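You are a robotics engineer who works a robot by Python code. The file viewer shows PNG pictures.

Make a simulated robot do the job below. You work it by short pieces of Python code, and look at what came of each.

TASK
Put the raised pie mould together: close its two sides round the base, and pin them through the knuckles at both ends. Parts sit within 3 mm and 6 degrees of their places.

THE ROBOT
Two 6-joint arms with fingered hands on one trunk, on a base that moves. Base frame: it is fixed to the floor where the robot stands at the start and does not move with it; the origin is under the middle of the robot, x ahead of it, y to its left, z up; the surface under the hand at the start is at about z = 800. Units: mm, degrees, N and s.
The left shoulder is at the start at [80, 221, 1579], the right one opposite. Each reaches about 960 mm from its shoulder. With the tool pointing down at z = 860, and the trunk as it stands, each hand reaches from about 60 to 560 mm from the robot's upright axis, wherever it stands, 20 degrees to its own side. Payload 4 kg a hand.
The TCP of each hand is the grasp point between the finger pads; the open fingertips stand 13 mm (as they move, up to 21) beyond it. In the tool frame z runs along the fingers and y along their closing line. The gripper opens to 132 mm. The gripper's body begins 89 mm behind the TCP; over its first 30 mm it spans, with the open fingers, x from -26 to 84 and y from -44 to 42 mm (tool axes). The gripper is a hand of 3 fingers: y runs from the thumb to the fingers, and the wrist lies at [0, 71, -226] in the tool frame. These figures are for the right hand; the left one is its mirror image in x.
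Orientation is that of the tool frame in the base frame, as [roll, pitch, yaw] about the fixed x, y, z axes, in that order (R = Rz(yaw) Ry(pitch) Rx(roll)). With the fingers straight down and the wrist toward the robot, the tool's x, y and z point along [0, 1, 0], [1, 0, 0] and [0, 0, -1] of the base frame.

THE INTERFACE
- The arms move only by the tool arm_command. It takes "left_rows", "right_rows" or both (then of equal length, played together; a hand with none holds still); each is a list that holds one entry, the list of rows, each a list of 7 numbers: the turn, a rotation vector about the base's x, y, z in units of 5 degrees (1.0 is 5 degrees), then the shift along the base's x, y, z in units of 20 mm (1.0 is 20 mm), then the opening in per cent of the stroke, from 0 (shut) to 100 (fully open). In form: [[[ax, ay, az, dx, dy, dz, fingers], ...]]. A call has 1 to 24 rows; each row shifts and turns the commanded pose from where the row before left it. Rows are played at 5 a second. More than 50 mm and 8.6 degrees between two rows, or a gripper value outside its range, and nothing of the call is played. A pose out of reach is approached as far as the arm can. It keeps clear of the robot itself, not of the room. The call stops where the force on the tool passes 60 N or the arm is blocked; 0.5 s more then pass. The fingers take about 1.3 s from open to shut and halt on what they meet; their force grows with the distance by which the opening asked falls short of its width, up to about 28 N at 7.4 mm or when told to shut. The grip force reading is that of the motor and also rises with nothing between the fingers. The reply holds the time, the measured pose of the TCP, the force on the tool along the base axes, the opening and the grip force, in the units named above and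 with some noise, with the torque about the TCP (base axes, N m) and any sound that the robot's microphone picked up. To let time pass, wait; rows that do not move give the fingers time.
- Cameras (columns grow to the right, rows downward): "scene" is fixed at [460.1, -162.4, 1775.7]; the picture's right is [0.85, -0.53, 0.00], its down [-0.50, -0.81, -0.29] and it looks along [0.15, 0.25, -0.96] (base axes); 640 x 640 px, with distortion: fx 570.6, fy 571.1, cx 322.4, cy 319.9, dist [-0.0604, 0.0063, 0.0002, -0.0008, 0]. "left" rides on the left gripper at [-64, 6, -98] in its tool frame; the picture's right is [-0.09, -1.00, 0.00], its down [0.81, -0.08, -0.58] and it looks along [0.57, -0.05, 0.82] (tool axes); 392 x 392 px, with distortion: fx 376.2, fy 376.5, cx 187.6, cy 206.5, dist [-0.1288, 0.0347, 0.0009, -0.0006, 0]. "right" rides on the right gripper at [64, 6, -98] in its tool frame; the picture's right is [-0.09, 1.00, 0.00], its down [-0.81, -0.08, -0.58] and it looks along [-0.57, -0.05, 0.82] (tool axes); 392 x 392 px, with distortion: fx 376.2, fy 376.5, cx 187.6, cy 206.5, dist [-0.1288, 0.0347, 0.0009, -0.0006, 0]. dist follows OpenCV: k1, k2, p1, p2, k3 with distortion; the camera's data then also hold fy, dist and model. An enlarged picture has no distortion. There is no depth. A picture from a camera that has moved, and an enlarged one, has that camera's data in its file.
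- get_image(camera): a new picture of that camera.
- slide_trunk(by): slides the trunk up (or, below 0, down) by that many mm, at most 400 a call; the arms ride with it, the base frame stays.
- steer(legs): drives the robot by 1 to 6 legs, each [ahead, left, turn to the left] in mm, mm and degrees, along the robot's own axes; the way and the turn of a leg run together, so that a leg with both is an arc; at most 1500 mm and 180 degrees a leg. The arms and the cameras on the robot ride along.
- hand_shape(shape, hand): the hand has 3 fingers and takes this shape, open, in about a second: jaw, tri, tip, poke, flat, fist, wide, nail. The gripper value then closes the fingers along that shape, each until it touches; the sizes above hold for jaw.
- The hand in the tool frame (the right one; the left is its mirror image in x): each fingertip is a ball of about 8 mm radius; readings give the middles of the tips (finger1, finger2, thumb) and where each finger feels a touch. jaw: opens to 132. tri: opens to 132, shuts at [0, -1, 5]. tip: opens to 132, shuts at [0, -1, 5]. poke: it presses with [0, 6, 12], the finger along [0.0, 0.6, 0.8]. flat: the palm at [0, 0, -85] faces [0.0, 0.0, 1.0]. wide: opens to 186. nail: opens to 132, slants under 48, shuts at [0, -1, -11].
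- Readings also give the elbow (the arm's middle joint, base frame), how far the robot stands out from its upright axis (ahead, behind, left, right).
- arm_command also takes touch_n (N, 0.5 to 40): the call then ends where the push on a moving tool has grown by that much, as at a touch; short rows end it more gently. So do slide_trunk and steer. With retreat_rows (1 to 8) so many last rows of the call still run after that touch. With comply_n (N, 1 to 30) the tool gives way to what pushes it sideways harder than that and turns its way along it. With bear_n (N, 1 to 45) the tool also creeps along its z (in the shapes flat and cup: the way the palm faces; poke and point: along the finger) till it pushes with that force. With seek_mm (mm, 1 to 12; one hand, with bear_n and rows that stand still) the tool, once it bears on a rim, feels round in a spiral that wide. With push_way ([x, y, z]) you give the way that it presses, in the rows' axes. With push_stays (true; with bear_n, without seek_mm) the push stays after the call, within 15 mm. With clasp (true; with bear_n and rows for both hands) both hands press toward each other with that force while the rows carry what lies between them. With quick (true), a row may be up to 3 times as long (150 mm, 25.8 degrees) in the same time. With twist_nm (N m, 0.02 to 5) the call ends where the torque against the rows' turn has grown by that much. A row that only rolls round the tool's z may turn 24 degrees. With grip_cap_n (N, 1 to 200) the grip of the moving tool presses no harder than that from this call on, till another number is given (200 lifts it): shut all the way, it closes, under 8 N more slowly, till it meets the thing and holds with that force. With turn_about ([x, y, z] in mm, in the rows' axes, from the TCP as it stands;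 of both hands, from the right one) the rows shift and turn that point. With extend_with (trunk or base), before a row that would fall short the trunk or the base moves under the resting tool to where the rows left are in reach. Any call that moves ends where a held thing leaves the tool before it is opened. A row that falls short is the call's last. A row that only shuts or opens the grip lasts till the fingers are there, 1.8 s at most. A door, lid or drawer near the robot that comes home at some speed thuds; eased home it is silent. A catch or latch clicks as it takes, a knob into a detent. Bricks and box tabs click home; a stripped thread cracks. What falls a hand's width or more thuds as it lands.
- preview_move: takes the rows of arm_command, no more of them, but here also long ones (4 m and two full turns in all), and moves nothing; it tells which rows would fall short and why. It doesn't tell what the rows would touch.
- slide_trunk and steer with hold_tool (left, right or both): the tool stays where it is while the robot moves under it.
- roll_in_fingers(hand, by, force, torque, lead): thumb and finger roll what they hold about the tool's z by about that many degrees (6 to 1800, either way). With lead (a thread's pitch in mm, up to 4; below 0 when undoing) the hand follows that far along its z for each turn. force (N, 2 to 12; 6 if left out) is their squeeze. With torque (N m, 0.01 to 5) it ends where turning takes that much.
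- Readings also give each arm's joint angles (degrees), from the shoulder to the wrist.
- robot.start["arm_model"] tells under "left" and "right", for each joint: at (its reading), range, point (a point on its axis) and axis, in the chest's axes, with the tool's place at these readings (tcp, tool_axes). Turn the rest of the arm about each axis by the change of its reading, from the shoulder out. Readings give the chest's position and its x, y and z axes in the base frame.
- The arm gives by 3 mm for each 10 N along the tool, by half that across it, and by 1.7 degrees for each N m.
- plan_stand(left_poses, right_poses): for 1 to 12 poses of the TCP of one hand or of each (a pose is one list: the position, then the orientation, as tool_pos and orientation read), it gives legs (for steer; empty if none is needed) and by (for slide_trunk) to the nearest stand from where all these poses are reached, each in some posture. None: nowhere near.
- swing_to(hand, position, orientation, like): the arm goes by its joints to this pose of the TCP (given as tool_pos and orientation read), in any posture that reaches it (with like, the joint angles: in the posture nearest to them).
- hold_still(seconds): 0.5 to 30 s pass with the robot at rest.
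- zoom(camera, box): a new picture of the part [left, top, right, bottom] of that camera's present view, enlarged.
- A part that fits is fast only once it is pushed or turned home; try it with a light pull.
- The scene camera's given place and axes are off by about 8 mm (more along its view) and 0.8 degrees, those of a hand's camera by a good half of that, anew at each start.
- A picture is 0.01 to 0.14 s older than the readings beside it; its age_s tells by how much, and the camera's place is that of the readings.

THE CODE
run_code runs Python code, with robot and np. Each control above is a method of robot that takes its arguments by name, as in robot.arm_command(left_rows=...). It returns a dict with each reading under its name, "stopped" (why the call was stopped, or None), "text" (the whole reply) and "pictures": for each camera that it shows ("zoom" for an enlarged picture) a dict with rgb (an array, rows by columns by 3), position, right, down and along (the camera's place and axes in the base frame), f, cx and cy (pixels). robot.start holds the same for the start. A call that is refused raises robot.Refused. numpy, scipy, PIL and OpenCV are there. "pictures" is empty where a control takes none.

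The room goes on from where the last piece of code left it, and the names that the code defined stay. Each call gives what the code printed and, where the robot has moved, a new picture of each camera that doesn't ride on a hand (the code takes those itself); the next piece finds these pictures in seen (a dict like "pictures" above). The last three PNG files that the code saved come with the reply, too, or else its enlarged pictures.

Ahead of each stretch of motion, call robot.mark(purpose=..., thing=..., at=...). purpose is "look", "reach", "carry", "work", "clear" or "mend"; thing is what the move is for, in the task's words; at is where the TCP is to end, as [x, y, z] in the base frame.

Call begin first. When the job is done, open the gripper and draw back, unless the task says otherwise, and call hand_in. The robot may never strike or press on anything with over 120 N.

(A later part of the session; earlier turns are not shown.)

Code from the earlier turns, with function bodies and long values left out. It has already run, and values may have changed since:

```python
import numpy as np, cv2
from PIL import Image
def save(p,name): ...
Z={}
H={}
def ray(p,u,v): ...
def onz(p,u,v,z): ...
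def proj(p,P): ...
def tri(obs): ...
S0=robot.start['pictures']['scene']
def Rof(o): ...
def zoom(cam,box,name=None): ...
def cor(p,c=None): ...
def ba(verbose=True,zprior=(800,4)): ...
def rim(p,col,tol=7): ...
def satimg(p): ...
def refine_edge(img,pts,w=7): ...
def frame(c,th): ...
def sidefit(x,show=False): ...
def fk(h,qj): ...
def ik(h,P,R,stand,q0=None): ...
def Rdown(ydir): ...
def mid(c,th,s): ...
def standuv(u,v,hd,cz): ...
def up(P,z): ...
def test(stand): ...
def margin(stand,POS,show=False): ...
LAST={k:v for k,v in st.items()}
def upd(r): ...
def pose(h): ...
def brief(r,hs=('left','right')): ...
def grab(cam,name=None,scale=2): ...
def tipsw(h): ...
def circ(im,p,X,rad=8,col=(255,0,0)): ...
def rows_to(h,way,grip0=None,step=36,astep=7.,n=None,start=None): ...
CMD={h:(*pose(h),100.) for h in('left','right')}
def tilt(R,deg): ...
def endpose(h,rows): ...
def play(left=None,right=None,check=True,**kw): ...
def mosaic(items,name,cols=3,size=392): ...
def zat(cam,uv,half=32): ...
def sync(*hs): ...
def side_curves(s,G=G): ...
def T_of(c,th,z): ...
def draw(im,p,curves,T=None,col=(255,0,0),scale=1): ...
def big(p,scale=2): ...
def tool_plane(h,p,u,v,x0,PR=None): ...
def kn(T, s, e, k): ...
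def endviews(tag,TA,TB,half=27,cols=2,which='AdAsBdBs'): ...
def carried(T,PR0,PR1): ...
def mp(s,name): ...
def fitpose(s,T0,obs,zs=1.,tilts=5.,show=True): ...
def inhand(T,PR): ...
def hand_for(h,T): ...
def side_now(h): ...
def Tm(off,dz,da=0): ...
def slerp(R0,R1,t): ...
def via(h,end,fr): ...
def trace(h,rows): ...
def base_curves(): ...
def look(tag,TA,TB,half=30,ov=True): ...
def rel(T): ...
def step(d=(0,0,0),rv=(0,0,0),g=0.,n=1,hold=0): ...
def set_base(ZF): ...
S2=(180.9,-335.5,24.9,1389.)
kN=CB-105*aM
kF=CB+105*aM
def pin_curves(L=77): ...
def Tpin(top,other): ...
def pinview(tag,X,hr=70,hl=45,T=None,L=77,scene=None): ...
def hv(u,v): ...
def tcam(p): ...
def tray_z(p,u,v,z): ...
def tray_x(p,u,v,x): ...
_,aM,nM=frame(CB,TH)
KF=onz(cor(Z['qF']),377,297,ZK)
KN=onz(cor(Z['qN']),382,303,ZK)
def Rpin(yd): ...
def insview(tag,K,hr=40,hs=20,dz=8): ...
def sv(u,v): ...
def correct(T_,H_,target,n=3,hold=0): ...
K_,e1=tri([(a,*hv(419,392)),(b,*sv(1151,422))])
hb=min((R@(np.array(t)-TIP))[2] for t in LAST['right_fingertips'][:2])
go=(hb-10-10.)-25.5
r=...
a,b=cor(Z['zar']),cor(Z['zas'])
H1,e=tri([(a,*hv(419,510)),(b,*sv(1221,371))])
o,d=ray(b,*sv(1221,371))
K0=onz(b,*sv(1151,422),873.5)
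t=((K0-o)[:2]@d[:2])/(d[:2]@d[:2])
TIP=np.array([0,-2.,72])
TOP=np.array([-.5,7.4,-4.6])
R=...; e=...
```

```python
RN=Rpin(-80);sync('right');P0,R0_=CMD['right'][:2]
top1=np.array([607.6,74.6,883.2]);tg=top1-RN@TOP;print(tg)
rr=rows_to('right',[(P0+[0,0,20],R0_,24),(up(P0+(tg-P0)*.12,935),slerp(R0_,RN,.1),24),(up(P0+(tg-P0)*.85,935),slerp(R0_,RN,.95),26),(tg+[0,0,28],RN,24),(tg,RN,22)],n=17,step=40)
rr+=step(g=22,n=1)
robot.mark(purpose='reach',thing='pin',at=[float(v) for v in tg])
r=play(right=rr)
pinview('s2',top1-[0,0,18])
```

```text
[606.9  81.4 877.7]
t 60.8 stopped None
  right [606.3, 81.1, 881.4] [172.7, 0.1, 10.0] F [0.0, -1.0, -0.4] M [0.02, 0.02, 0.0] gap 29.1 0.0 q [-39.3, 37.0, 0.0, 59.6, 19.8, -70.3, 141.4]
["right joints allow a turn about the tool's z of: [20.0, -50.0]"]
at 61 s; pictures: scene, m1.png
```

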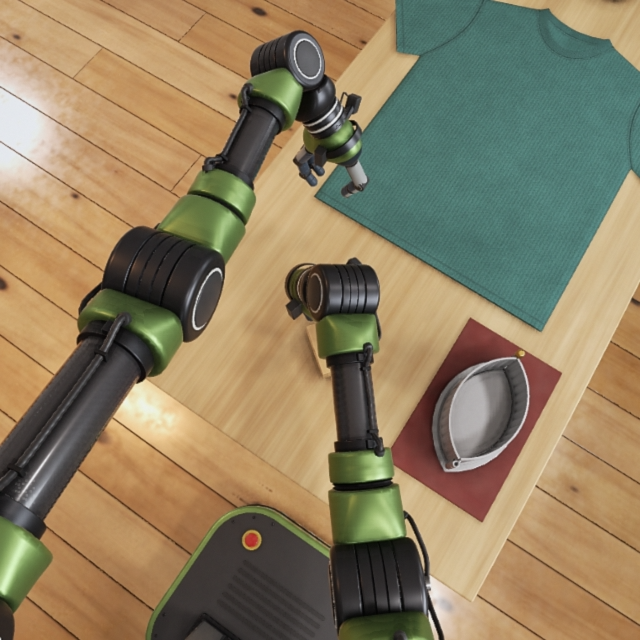

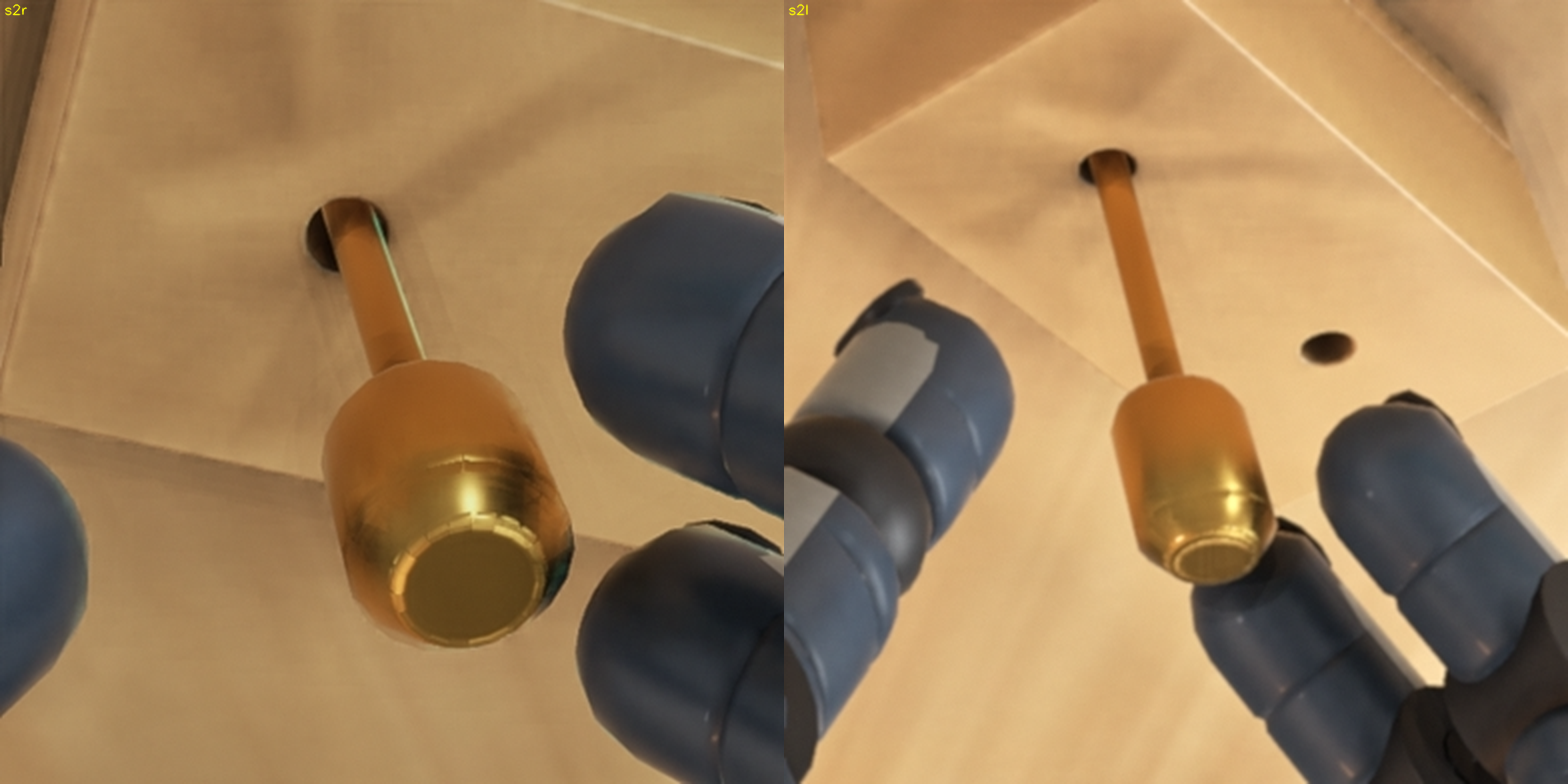

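```python
with np.printoptions(precision=2):
    print('top',[tray_x(Z['s2r'],*hv(470,586),x) for x in(-2,-1,0,1)])
    print('hole',[tray_z(Z['s2r'],*hv(348,234),z) for z in(40,42,44)])
    P,R=pose('right')
    t,e=tri([(cor(Z['s2r']),*hv(470,586)),(cor(Z['s2l']),*hv(1215-784,558))]);h_,e2=tri([(cor(Z['s2r']),*hv(348,234)),(cor(Z['s2l']),*hv(1108-784,167))])
    print(t,e,R.T@(t-P),h_,e2,R.T@(h_-P))
    # fingertips as the left camera sees them, against the head
    for nm,uv,tt in zip(('f1','f2','th'),[(1380,470),(1250,590),(945,385)],tipsw('right')):
        print(nm,(proj(cor(Z['s2l']),tt)[0]*2+[784.5,.5]),uv)
```

```text
top [array([-2.  , 10.54, -1.41]), array([-1.  , 10.58, -2.82]), array([ 0.  , 10.62, -4.22]), array([ 1.  , 10.66, -5.63])]
hole [array([ 1.95,  2.46, 40.  ]), array([ 1.  ,  2.31, 42.  ]), array([ 0.05,  2.15, 44.  ])]
[604.74  71.54 882.32] [np.float64(0.40006330131111206), np.float64(0.400063301311143)] [-3.19  9.19  0.26] [605.81  74.46 835.27] [np.float64(0.10793784811657169), np.float64(0.10793784811657517)] [-1.56  0.54 46.58]
f1 [1414.72  482.08] (1380, 470)
f2 [1271.8   614.22] (1250, 590)
th [927.99 399.54] (945, 385)
at 61 s; pictures: none, as the robot has not moved
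```

```python
P,R=pose('right');d=R@np.array([-1.3,1.6,3.2]);print(d)
r=play(right=step(d,g=18,n=1)+step(g=0,n=1,hold=1),check=False,grip_cap_n=12.)
print(r['right_fingertips'],r.get('right_touch'))
pinview('t2',top1-[0,0,18]);Image.open('m1.png').save('m0.png')
if r.get('right_touch') is not None and len(r['right_touch'])==3 and 3<r['right_finger_gap']<9:
    robot.mark(purpose='carry',thing='pin',at=[float(KN[0]),float(KN[1]),895.])
    r=play(right=step((0,0,8),n=1)+step((0,0,44),n=3,hold=1),check=False)
    P,R=pose('right')
    pinview('u2',P+R@np.array([0,3,36]),hr=80,hl=75)
```

```text
[-0.9 -2.2 -3. ]
t 62.7 stopped None
  right [606.5, 80.0, 874.7] [172.7, 0.0, 10.1] F [0.1, 0.2, -1.1] M [0.02, -0.04, 0.05] gap 6.6 11.9 q [-39.2, 36.5, 0.0, 59.8, 19.9, -70.0, 141.2]
["right joints allow a turn about the tool's z of: [20.0, -50.0]"]
[[12.4, 8.9, 4.8], [-12.2, 9.6, 4.2], [0.5, -8.7, 1.5]] [[6.8, 5.4, 4.1], [-6.4, 7.0, 4.2], [0.2, -3.7, 3.0]]
t 64.5 stopped None
  right [604.8, 78.9, 928.1] [172.8, 0.1, 10.0] F [0.3, 0.7, 0.1] M [-0.01, 0.04, 0.0] gap 6.0 12.0 q [-39.3, 37.0, 0.0, 67.7, 19.1, -77.7, 144.2]
["right joints allow a turn about the tool's z of: [20.0, -70.0]"]
at 64 s; pictures: scene, m0.png, m1.png
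```

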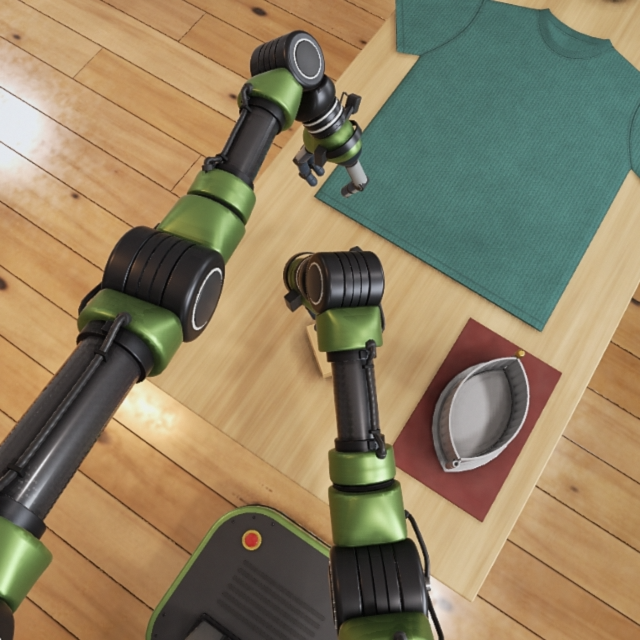

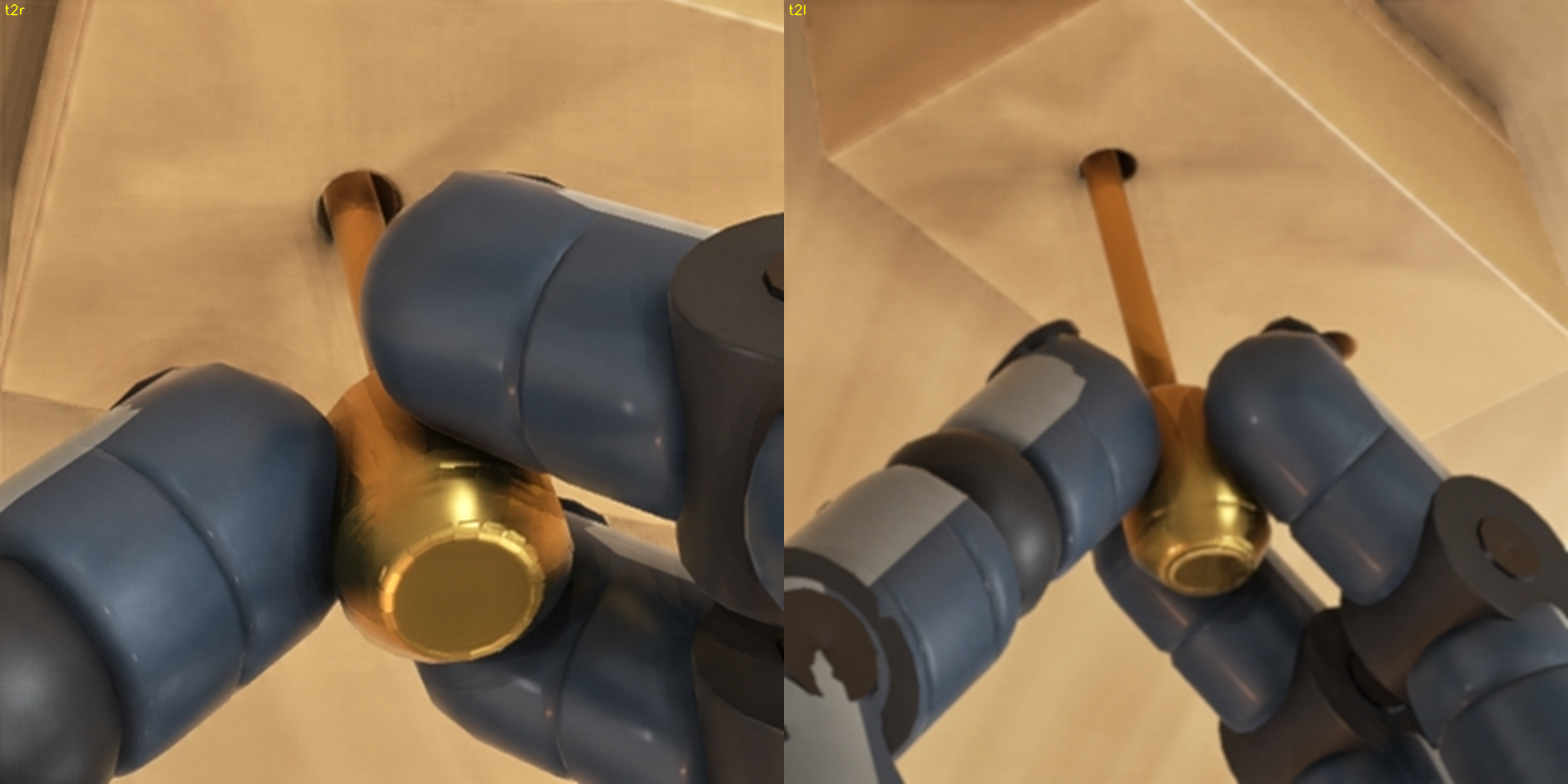

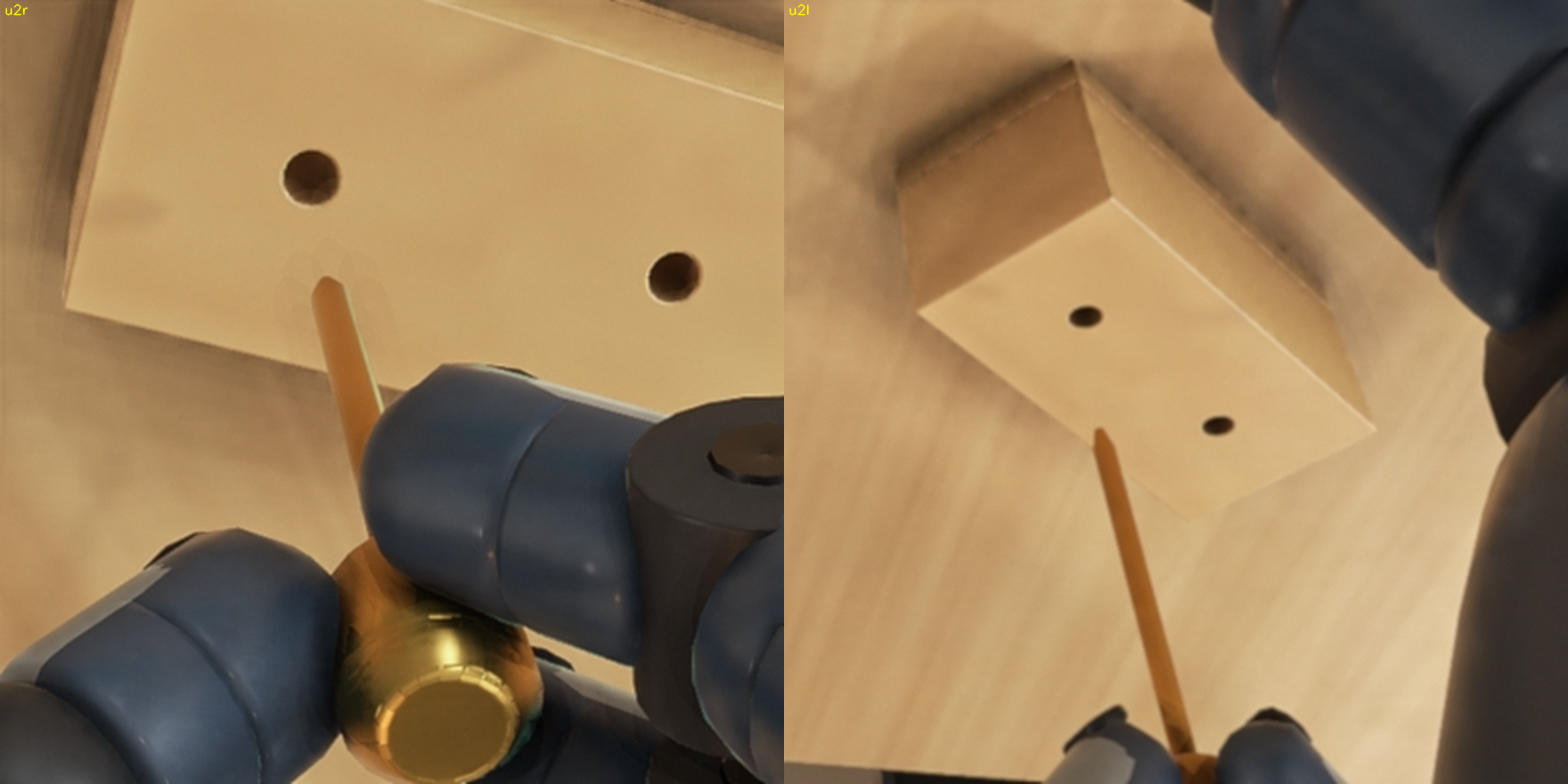

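```python
a,b=cor(Z['u2r']),cor(Z['u2l']);P,R=pose('right')
tip,e1=tri([(a,*hv(327,283)),(b,*hv(1100-784,431))]);hole,e2=tri([(a,*hv(311,177)),(b,*hv(1085-784,316))])
with np.printoptions(precision=2):
    print(tip,e1,hole,e2,tip-hole,R.T@(tip-P))
    print('tip',[tray_z(Z['u2r'],*hv(327,283),z) for z in(67,69,71)])
    print('top',[tray_x(Z['u2r'],*hv(448,727),x) for x in(-1,0,1)])
    # the shaft's plane in the left camera and in the right one give its direction
    def plane(p,u1,u2): return np.cross(ray(p,*u1)[1],ray(p,*u2)[1])
    ax=np.cross(plane(a,hv(329,290),hv(363,412)),plane(b,hv(1104-784,448),hv(1182-784,745)));ax/=np.linalg.norm(ax)*np.sign(ax[2]);print('axis',ax*76.5)
```

```text
[603.05  74.76 858.75] [np.float64(0.2348503877208043), np.float64(0.23485038772090167)] [605.98  75.   835.48] [np.float64(0.24324504071976544), np.float64(0.24324504071984535)] [-2.93 -0.24 23.28] [-2.32 -4.95 69.28]
tip [array([-0.45, -4.24, 67.  ]), array([-1.28, -4.45, 69.  ]), array([-2.11, -4.66, 71.  ])]
top [array([-1.  ,  7.72, -7.92]), array([ 0.  ,  7.8 , -9.25]), array([  1.  ,   7.88, -10.59])]
axis [ 0.3  -2.63 76.45]
at 64 s; pictures: none, as the robot has not moved
```

```python
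TIP=np.array([-1.2,-4.3,67.3]);TOP=np.array([-.5,7.8,-8.3])
KN=onz(cor(Z['rN']),1021-640,302,874.);print(KN)
RN=Rpin(-80);sync('right');P0,R0_=CMD['right'][:2]
tg=KN+[0,0,13]-1.0*aM-RN@TIP
rr=rows_to('right',[(up(P0+(tg-P0)*.3,952),slerp(R0_,RN,.4),0),(up(P0+(tg-P0)*.7,964),slerp(R0_,RN,.9),0),(tg,RN,0)],n=13)+step(n=1)
r=play(right=rr)
insview('v2',KN)
```

```text
[ 669.9 -221.9  874. ]
t 67.6 stopped None
  right [667.4, -214.3, 954.6] [171.0, -0.4, 10.1] F [-1.3, 0.7, -0.1] M [0.01, -0.01, -0.01] gap 6.3 12.0 q [-13.3, 10.2, 0.0, 114.2, 28.1, -106.3, 130.0]
["right joints allow a turn about the tool's z of: [50.0, -10.0]"]
pred tip [ 667.8 -220.6  887.4] K [ 669.9 -221.9  874. ]
at 68 s; pictures: scene, m1.png
```

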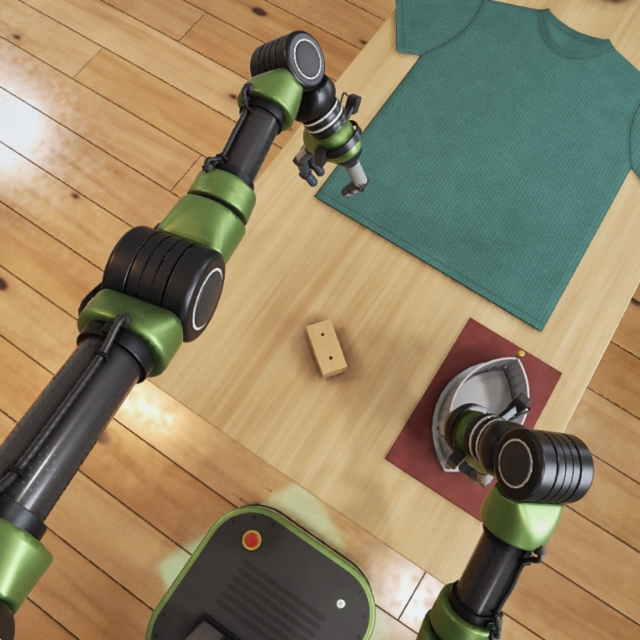

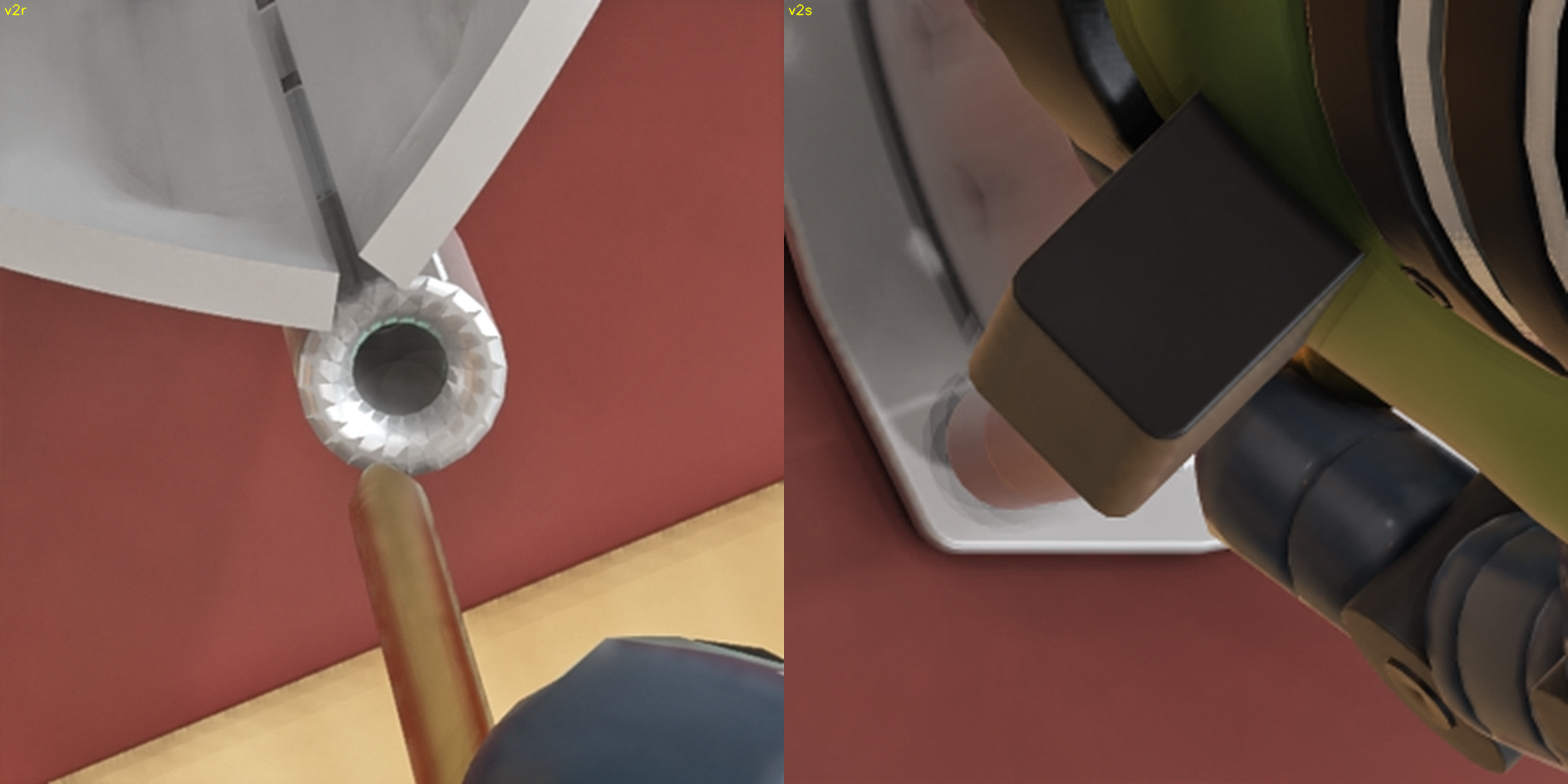

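```python
def depth_from_w(p,w,D): return D*p['f']/(w/2)
# knuckle diameter from the far end, where the tip stood 1 mm deep
Kx=tray_z(Z['xr'],*hv(391,390),67);q=tcam(Z['xr']);D=(222/2)*((Kx-q['position'])@q['along'])/q['f'];print('D',D)
def Ktool(p,u,v,w):
    q=tcam(p);o,d=ray(q,*hv(u,v));return o+d*depth_from_w(q,w,D)/(d@q['along'])
P,R=pose('right')
Kt=Ktool(Z['v2r'],403,374,208);Tt=tray_z(Z['v2r'],*hv(380,476),67.3)
K2,e=tri([(cor(Z['v2r']),*hv(403,374)),(cor(Z['rN']),381,302)])
Z['v2h']=zat('right',proj(tcam(H['v2']),TOP)[0],40)
im=big(Z['v2h']);q=proj(tcam(Z['v2h']),TOP)[0]*2+.5;cv2.circle(im,tuple(int(x) for x in q),4,(255,0,0),1);Image.fromarray(im).save('o.png')
with np.printoptions(precision=2):
    print(Kt,Tt,'K-tip world',R@(Kt-Tt));print(K2,e,K2-(P+R@Tt));print('axis',R@(TOP-Tt))
    for z in(78,80,82):print(z,R@(tray_z(Z['v2r'],*hv(403,374),z)-Tt))
```

```text
D 11.099868068336823
[-0.29 -3.59 80.13] [-0.58 -4.19 67.3 ] K-tip world [  0.83  -2.49 -12.58]
[ 669.36 -222.13  876.63] [np.float64(0.46379591534405457), np.float64(0.46379591534394815)] [  0.95  -1.53 -10.84]
axis [-0.44 -0.1  76.54]
78 [  1.6   -2.21 -10.44]
80 [  0.88  -2.47 -12.45]
82 [  0.16  -2.73 -14.46]
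at 68 s; pictures: o.png
```

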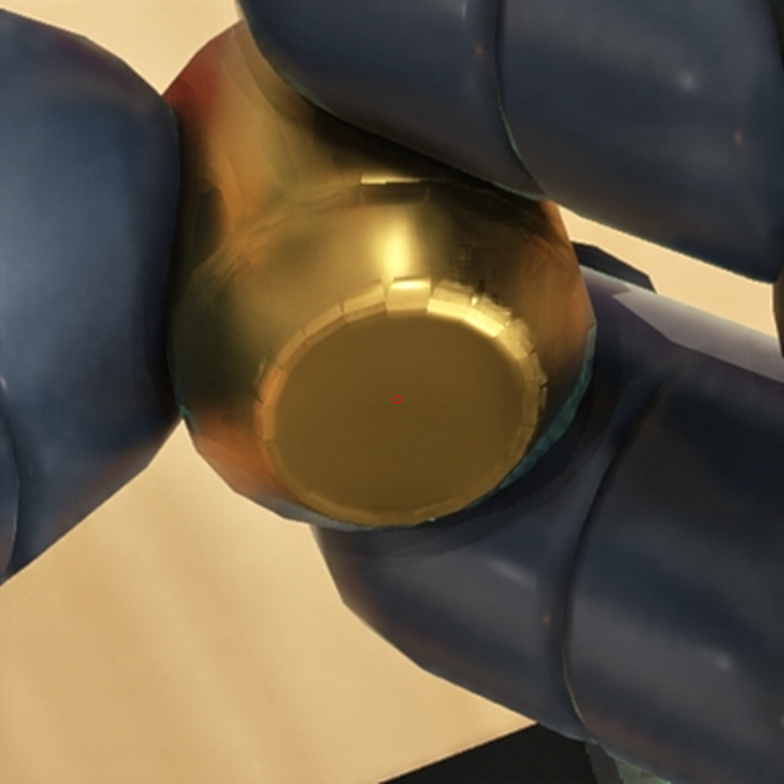

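```python
robot.mark(purpose='work',thing='pin',at=[float(v) for v in pose('right')[0]+[1,-2.3,-56]])
r=play(right=step((1.0,-2.3,-4),n=1)+step((0,0,-7),n=2,hold=2),check=False)
print(r.get('right_mean force'))
insview('w2',KN,dz=2)
```

```text
t 69.0 stopped None
  right [670.0, -216.1, 944.1] [171.0, -0.4, 10.1] F [0.6, 0.0, 0.2] M [0.0, -0.03, 0.02] gap 6.3 11.9 q [-12.8, 9.3, 0.0, 113.4, 28.0, -104.9, 128.7]
["right joints allow a turn about the tool's z of: [50.0, -20.0]"]
[0.59, 0.07, -0.14]
pred tip [ 670.4 -222.4  876.9] K [ 669.9 -221.9  874. ]
at 69 s; pictures: scene, m1.png
```

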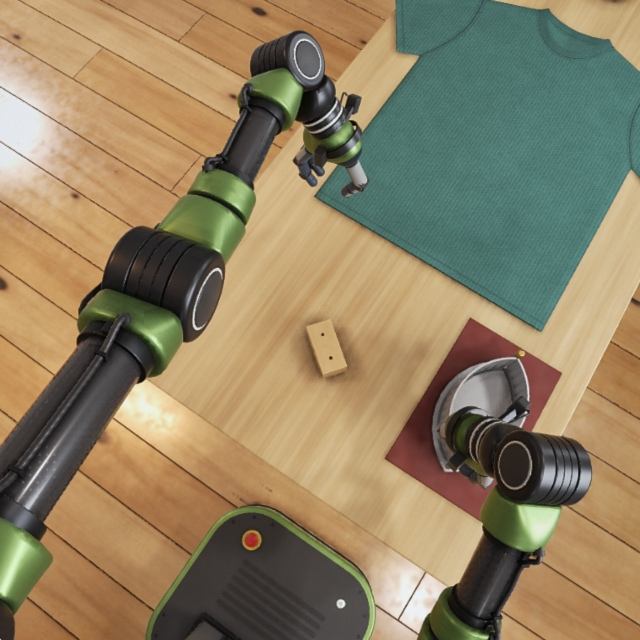

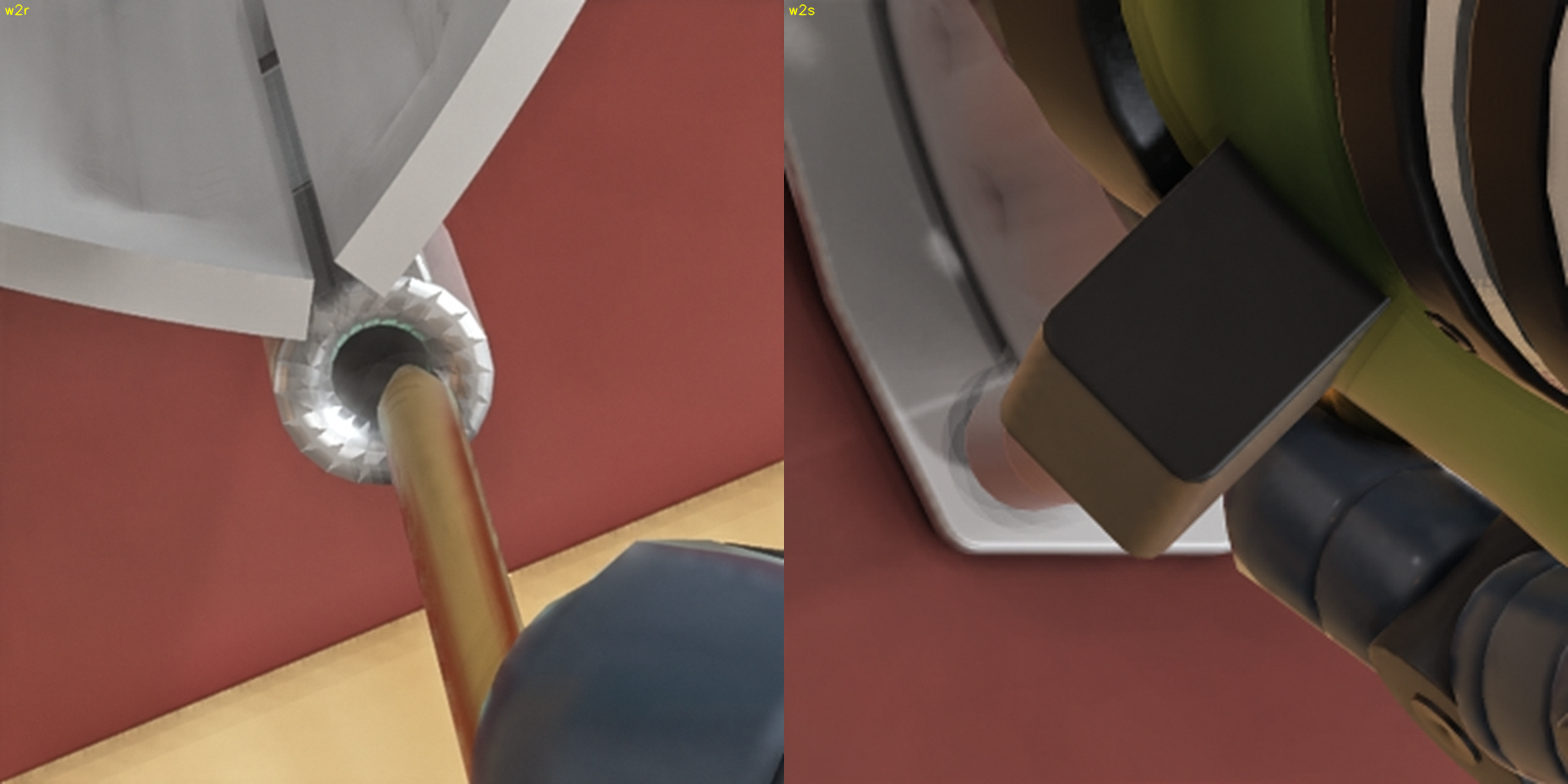

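```python
P,R=pose('right')
Kt=Ktool(Z['w2r'],384,380,220);Tt=tray_z(Z['w2r'],*hv(410,377),67.3);d=R@(Kt-Tt);print(Kt,Tt,d)
gap=-d[2]
dxy=np.clip(d[:2],-1.5,1.5)*0.8
r=play(right=step((dxy[0],dxy[1],-2),n=1)+step((0,0,-22-gap),n=6,hold=2),check=False,touch_n=4.)
print(r.get('right_mean force'))
insview('y2',KN,hr=50,dz=2)
```

```text
[-0.7 -5.5 67.7] [-0.5 -4.1 67.3] [-0.4  1.2 -0.6]
t 71.0 stopped None
  right [668.5, -216.0, 918.6] [171.0, -0.3, 10.1] F [0.2, -0.4, -0.6] M [-0.02, 0.0, 0.01] gap 6.3 12.5 q [-13.0, 8.0, 0.0, 110.7, 27.5, -101.3, 126.9]
["right joints allow a turn about the tool's z of: [50.0, -20.0]"]
[-0.1, -0.36, -0.47]
pred tip [ 668.8 -222.3  851.5] K [ 669.9 -221.9  874. ]
at 71 s; pictures: scene, m1.png
```

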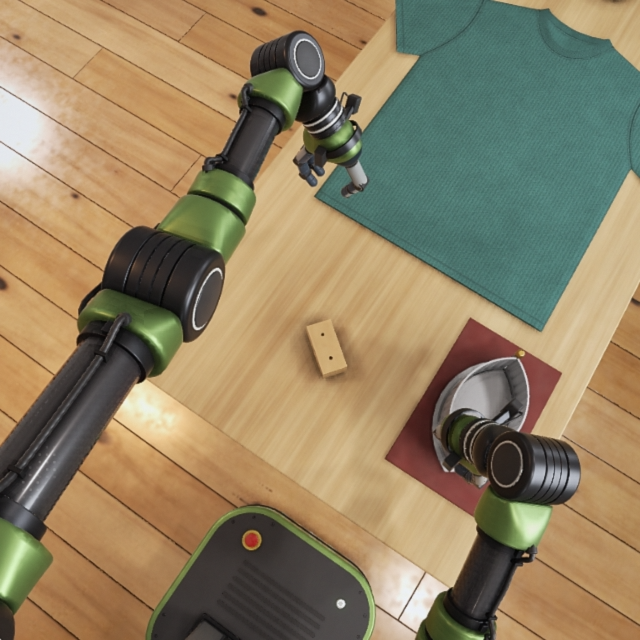

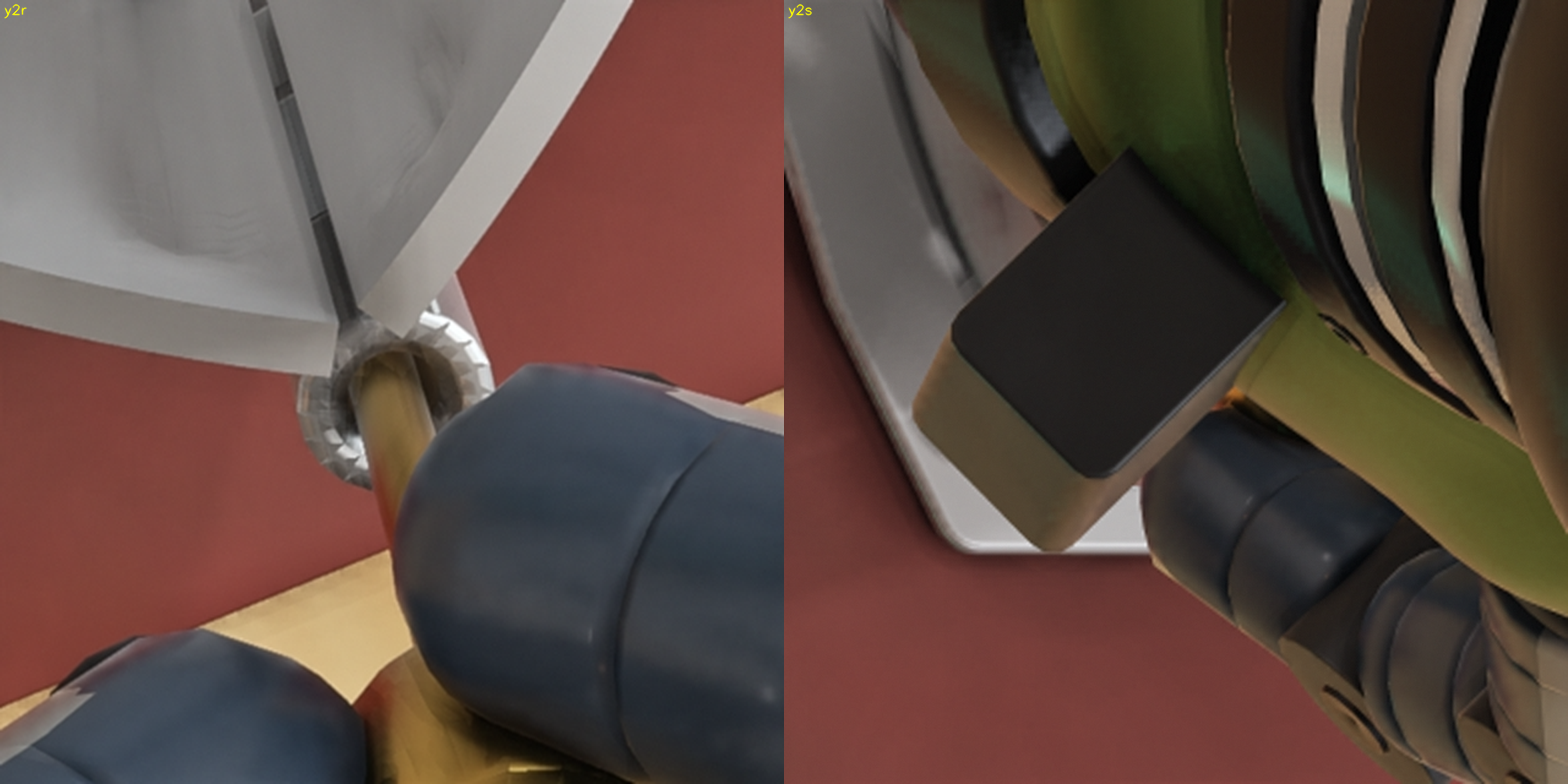

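```python
r=play(right=step((0,0,-17.5),n=5,hold=1),check=False,touch_n=4.)
if not r['stopped']:
    robot.mark(purpose='clear',thing='pin',at=[float(v) for v in pose('right')[0]])
    r=play(right=step(g=22,n=1,hold=2),check=False)
insview('z2',KN,hr=70)
```

```text
t 72.4 stopped None
  right [669.0, -215.8, 900.3] [171.0, -0.3, 10.1] F [0.0, -0.5, -0.4] M [0.02, 0.0, 0.0] gap 6.4 12.1 q [-12.9, 7.1, 0.0, 108.5, 27.2, -98.7, 125.5]
["right joints allow a turn about the tool's z of: [50.0, -30.0]"]
t 73.8 stopped None
  right [669.1, -215.7, 900.3] [171.0, -0.4, 10.1] F [0.0, 0.4, -0.4] M [0.0, -0.01, 0.0] gap 28.7 0.0 q [-12.9, 7.1, 0.0, 108.5, 27.2, -98.6, 125.5]
["right joints allow a turn about the tool's z of: [50.0, -30.0]"]
pred tip [ 669.5 -222.   833.1] K [ 669.9 -221.9  874. ]
at 74 s; pictures: scene, m1.png
```

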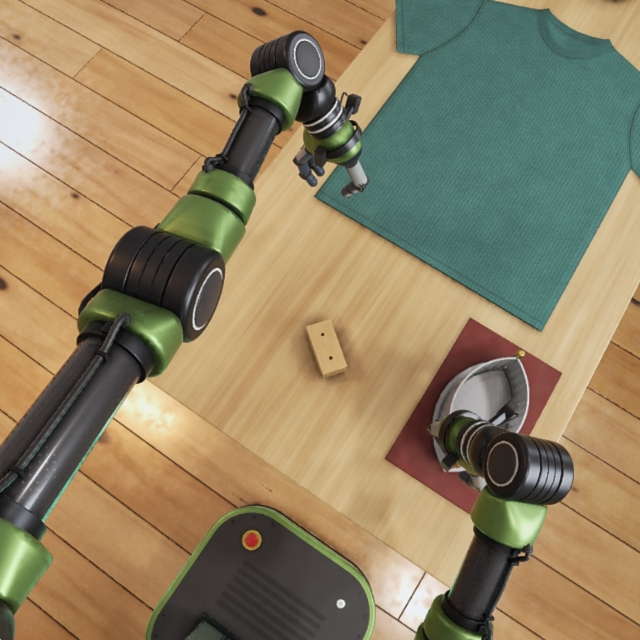

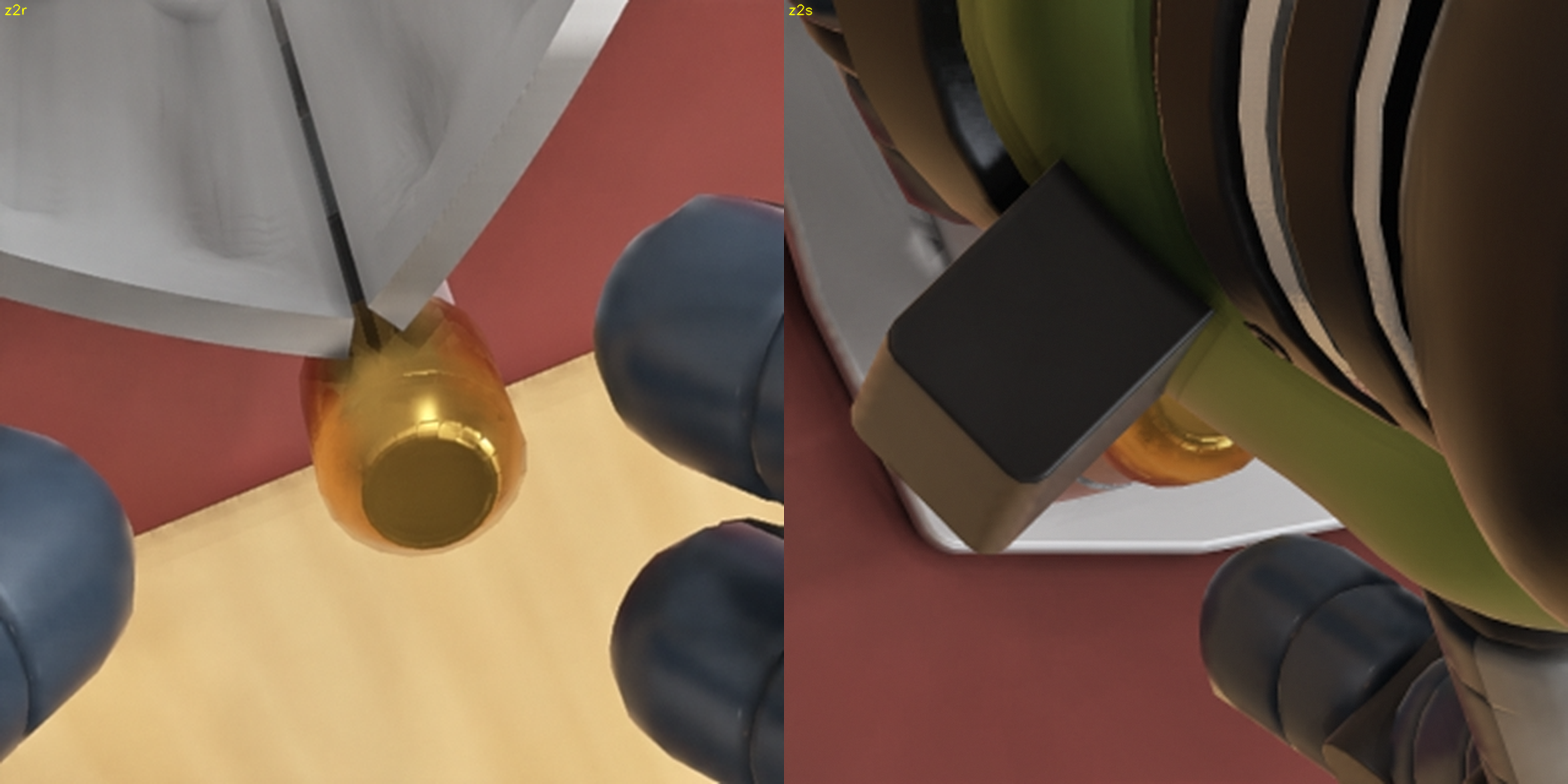

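```python
sync('right');P0,R0_=CMD['right'][:2]
end=np.array([765.,-365,965])
rr=rows_to('right',[(P0+[0,0,25],R0_,25),(P0+[25,-40,55],slerp(R0_,Rdown(-80),.5),55),(end,Rdown(-80),100)],n=9)
robot.mark(purpose='clear',thing='pin',at=end.tolist())
r=play(right=rr)
Z['eN']=zat('scene',proj(cor(S0),up(kN,855))[0],20);Z['eF']=zat('scene',proj(cor(S0),up(kF,865))[0],20)
Z['eAll']=zoom('scene',[415,338,555,478]);Z['eBlk']=zoom('scene',[285,305,365,385])
im=Z['eAll']['rgb'].copy();draw(im,Z['eAll'],base_curves()[2:],Tm(0,0),(0,200,0));draw(im,Z['eAll'],[side_curves(1)[3],side_curves(-1)[3]],Tm(0,0),(255,0,0))
mosaic([('N',Z['eN']['rgb']),('F',Z['eF']['rgb']),('all',im),('block',Z['eBlk']['rgb'])],'m1',2)
```

```text
t 76.4 stopped None
  right [765.8, -367.3, 964.0] [-180.0, -0.2, 9.5] F [0.1, 0.3, -0.8] M [0.01, 0.01, -0.01] gap 130.5 0.0 q [16.3, 13.5, 0.0, 109.9, 45.5, -115.3, 111.9]
["right joints allow a turn about the tool's z of: [70.0, 0.0]"]
at 76 s; pictures: scene, m1.png
```

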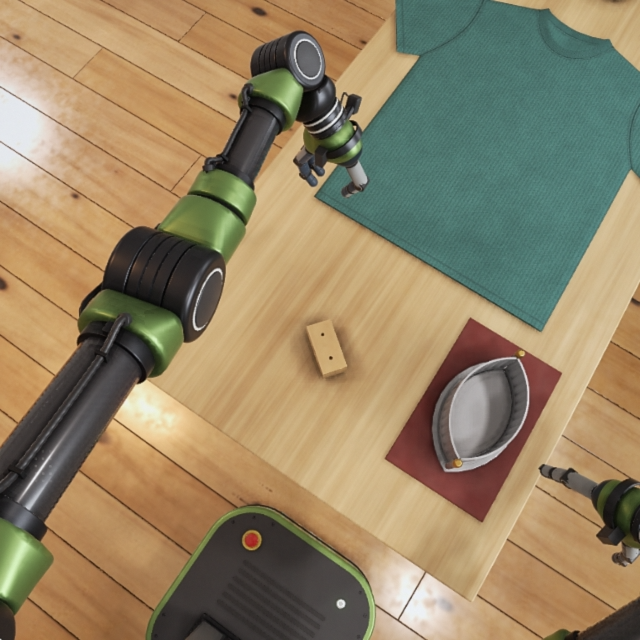

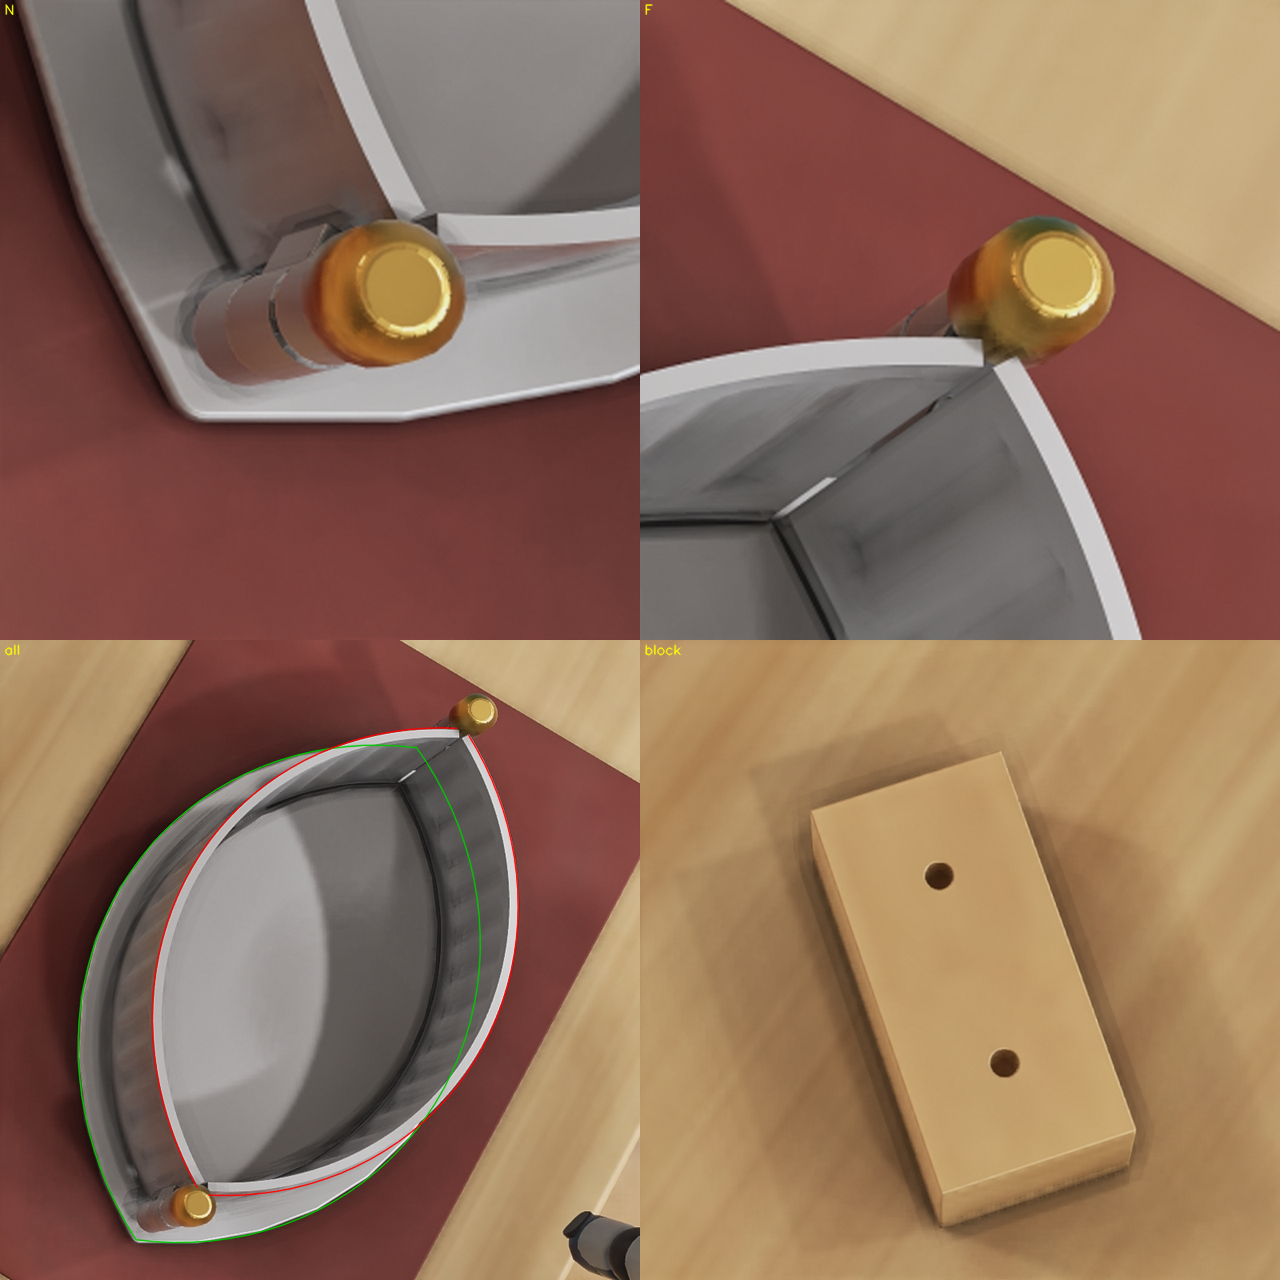

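```python
for nm,pk,k,ph,h_ in(('near',Z['rN'],(381,302),Z['eN'],(404,289)),('far',Z['qF'],(377,297),Z['eF'],(420,271))):
    K0=onz(cor(pk),*k,873.5);o,d=ray(cor(ph),*h_);t=((K0-o)[:2]@d[:2])/(d[:2]@d[:2]);print(nm,'head top over knuckle',o+t*d-K0)
X,e=tri([(cor(Z['z2r']),*hv(431,489)),(cor(Z['eN']),404,289)]);print('near head, two views',X,e,'far head',H1)
N,F=Z['eN'],Z['eF']
TAe=fitpose(-1,Tm(0,0),[('dit',N,438,213),('dot',N,438,245),('sit',F,354,368),('sot',F,376,356),('sib',F,140,519,.4)],zs=.05,tilts=.3)
TBe=fitpose(1,Tm(0,0),[('sit',N,424,209),('sob',N,232,268,.5),('dot',F,342,340),('dit',F,342,367)],zs=.05,tilts=.3)
with np.printoptions(precision=2): print(rel(TAe),rel(TBe))
```

```text
near head top over knuckle [ 0.   0.2 17.2]
far head top over knuckle [ 0.  -0.2 18.3]
near head, two views [ 669.5 -222.   893.6] [np.float64(0.467816456706643), np.float64(0.4678164567067637)] far head [ 859.9 -134.1  891.5]
d [ 0.38  0.01 -0.   -0.14  0.31 -0.33] origin [ 765.25 -177.94  806.36] rpy [-0.14  0.31 24.82] res 2.7076268145704296
d [ 0.48  0.25 -0.    0.17  0.44 -0.48] origin [ 764.4  -177.84  806.33] rpy [ 0.17  0.44 24.68] res 2.549417515904099
(array([ 0.41, -0.28, -0.14]), array([-0.14,  0.31, -0.33])) (array([-0.32,  0.18, -0.17]), array([ 0.17,  0.44, -0.48]))
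at 76 s; pictures: none, as the robot has not moved
```

Request:
hand_in()

```text
Handed in.
```

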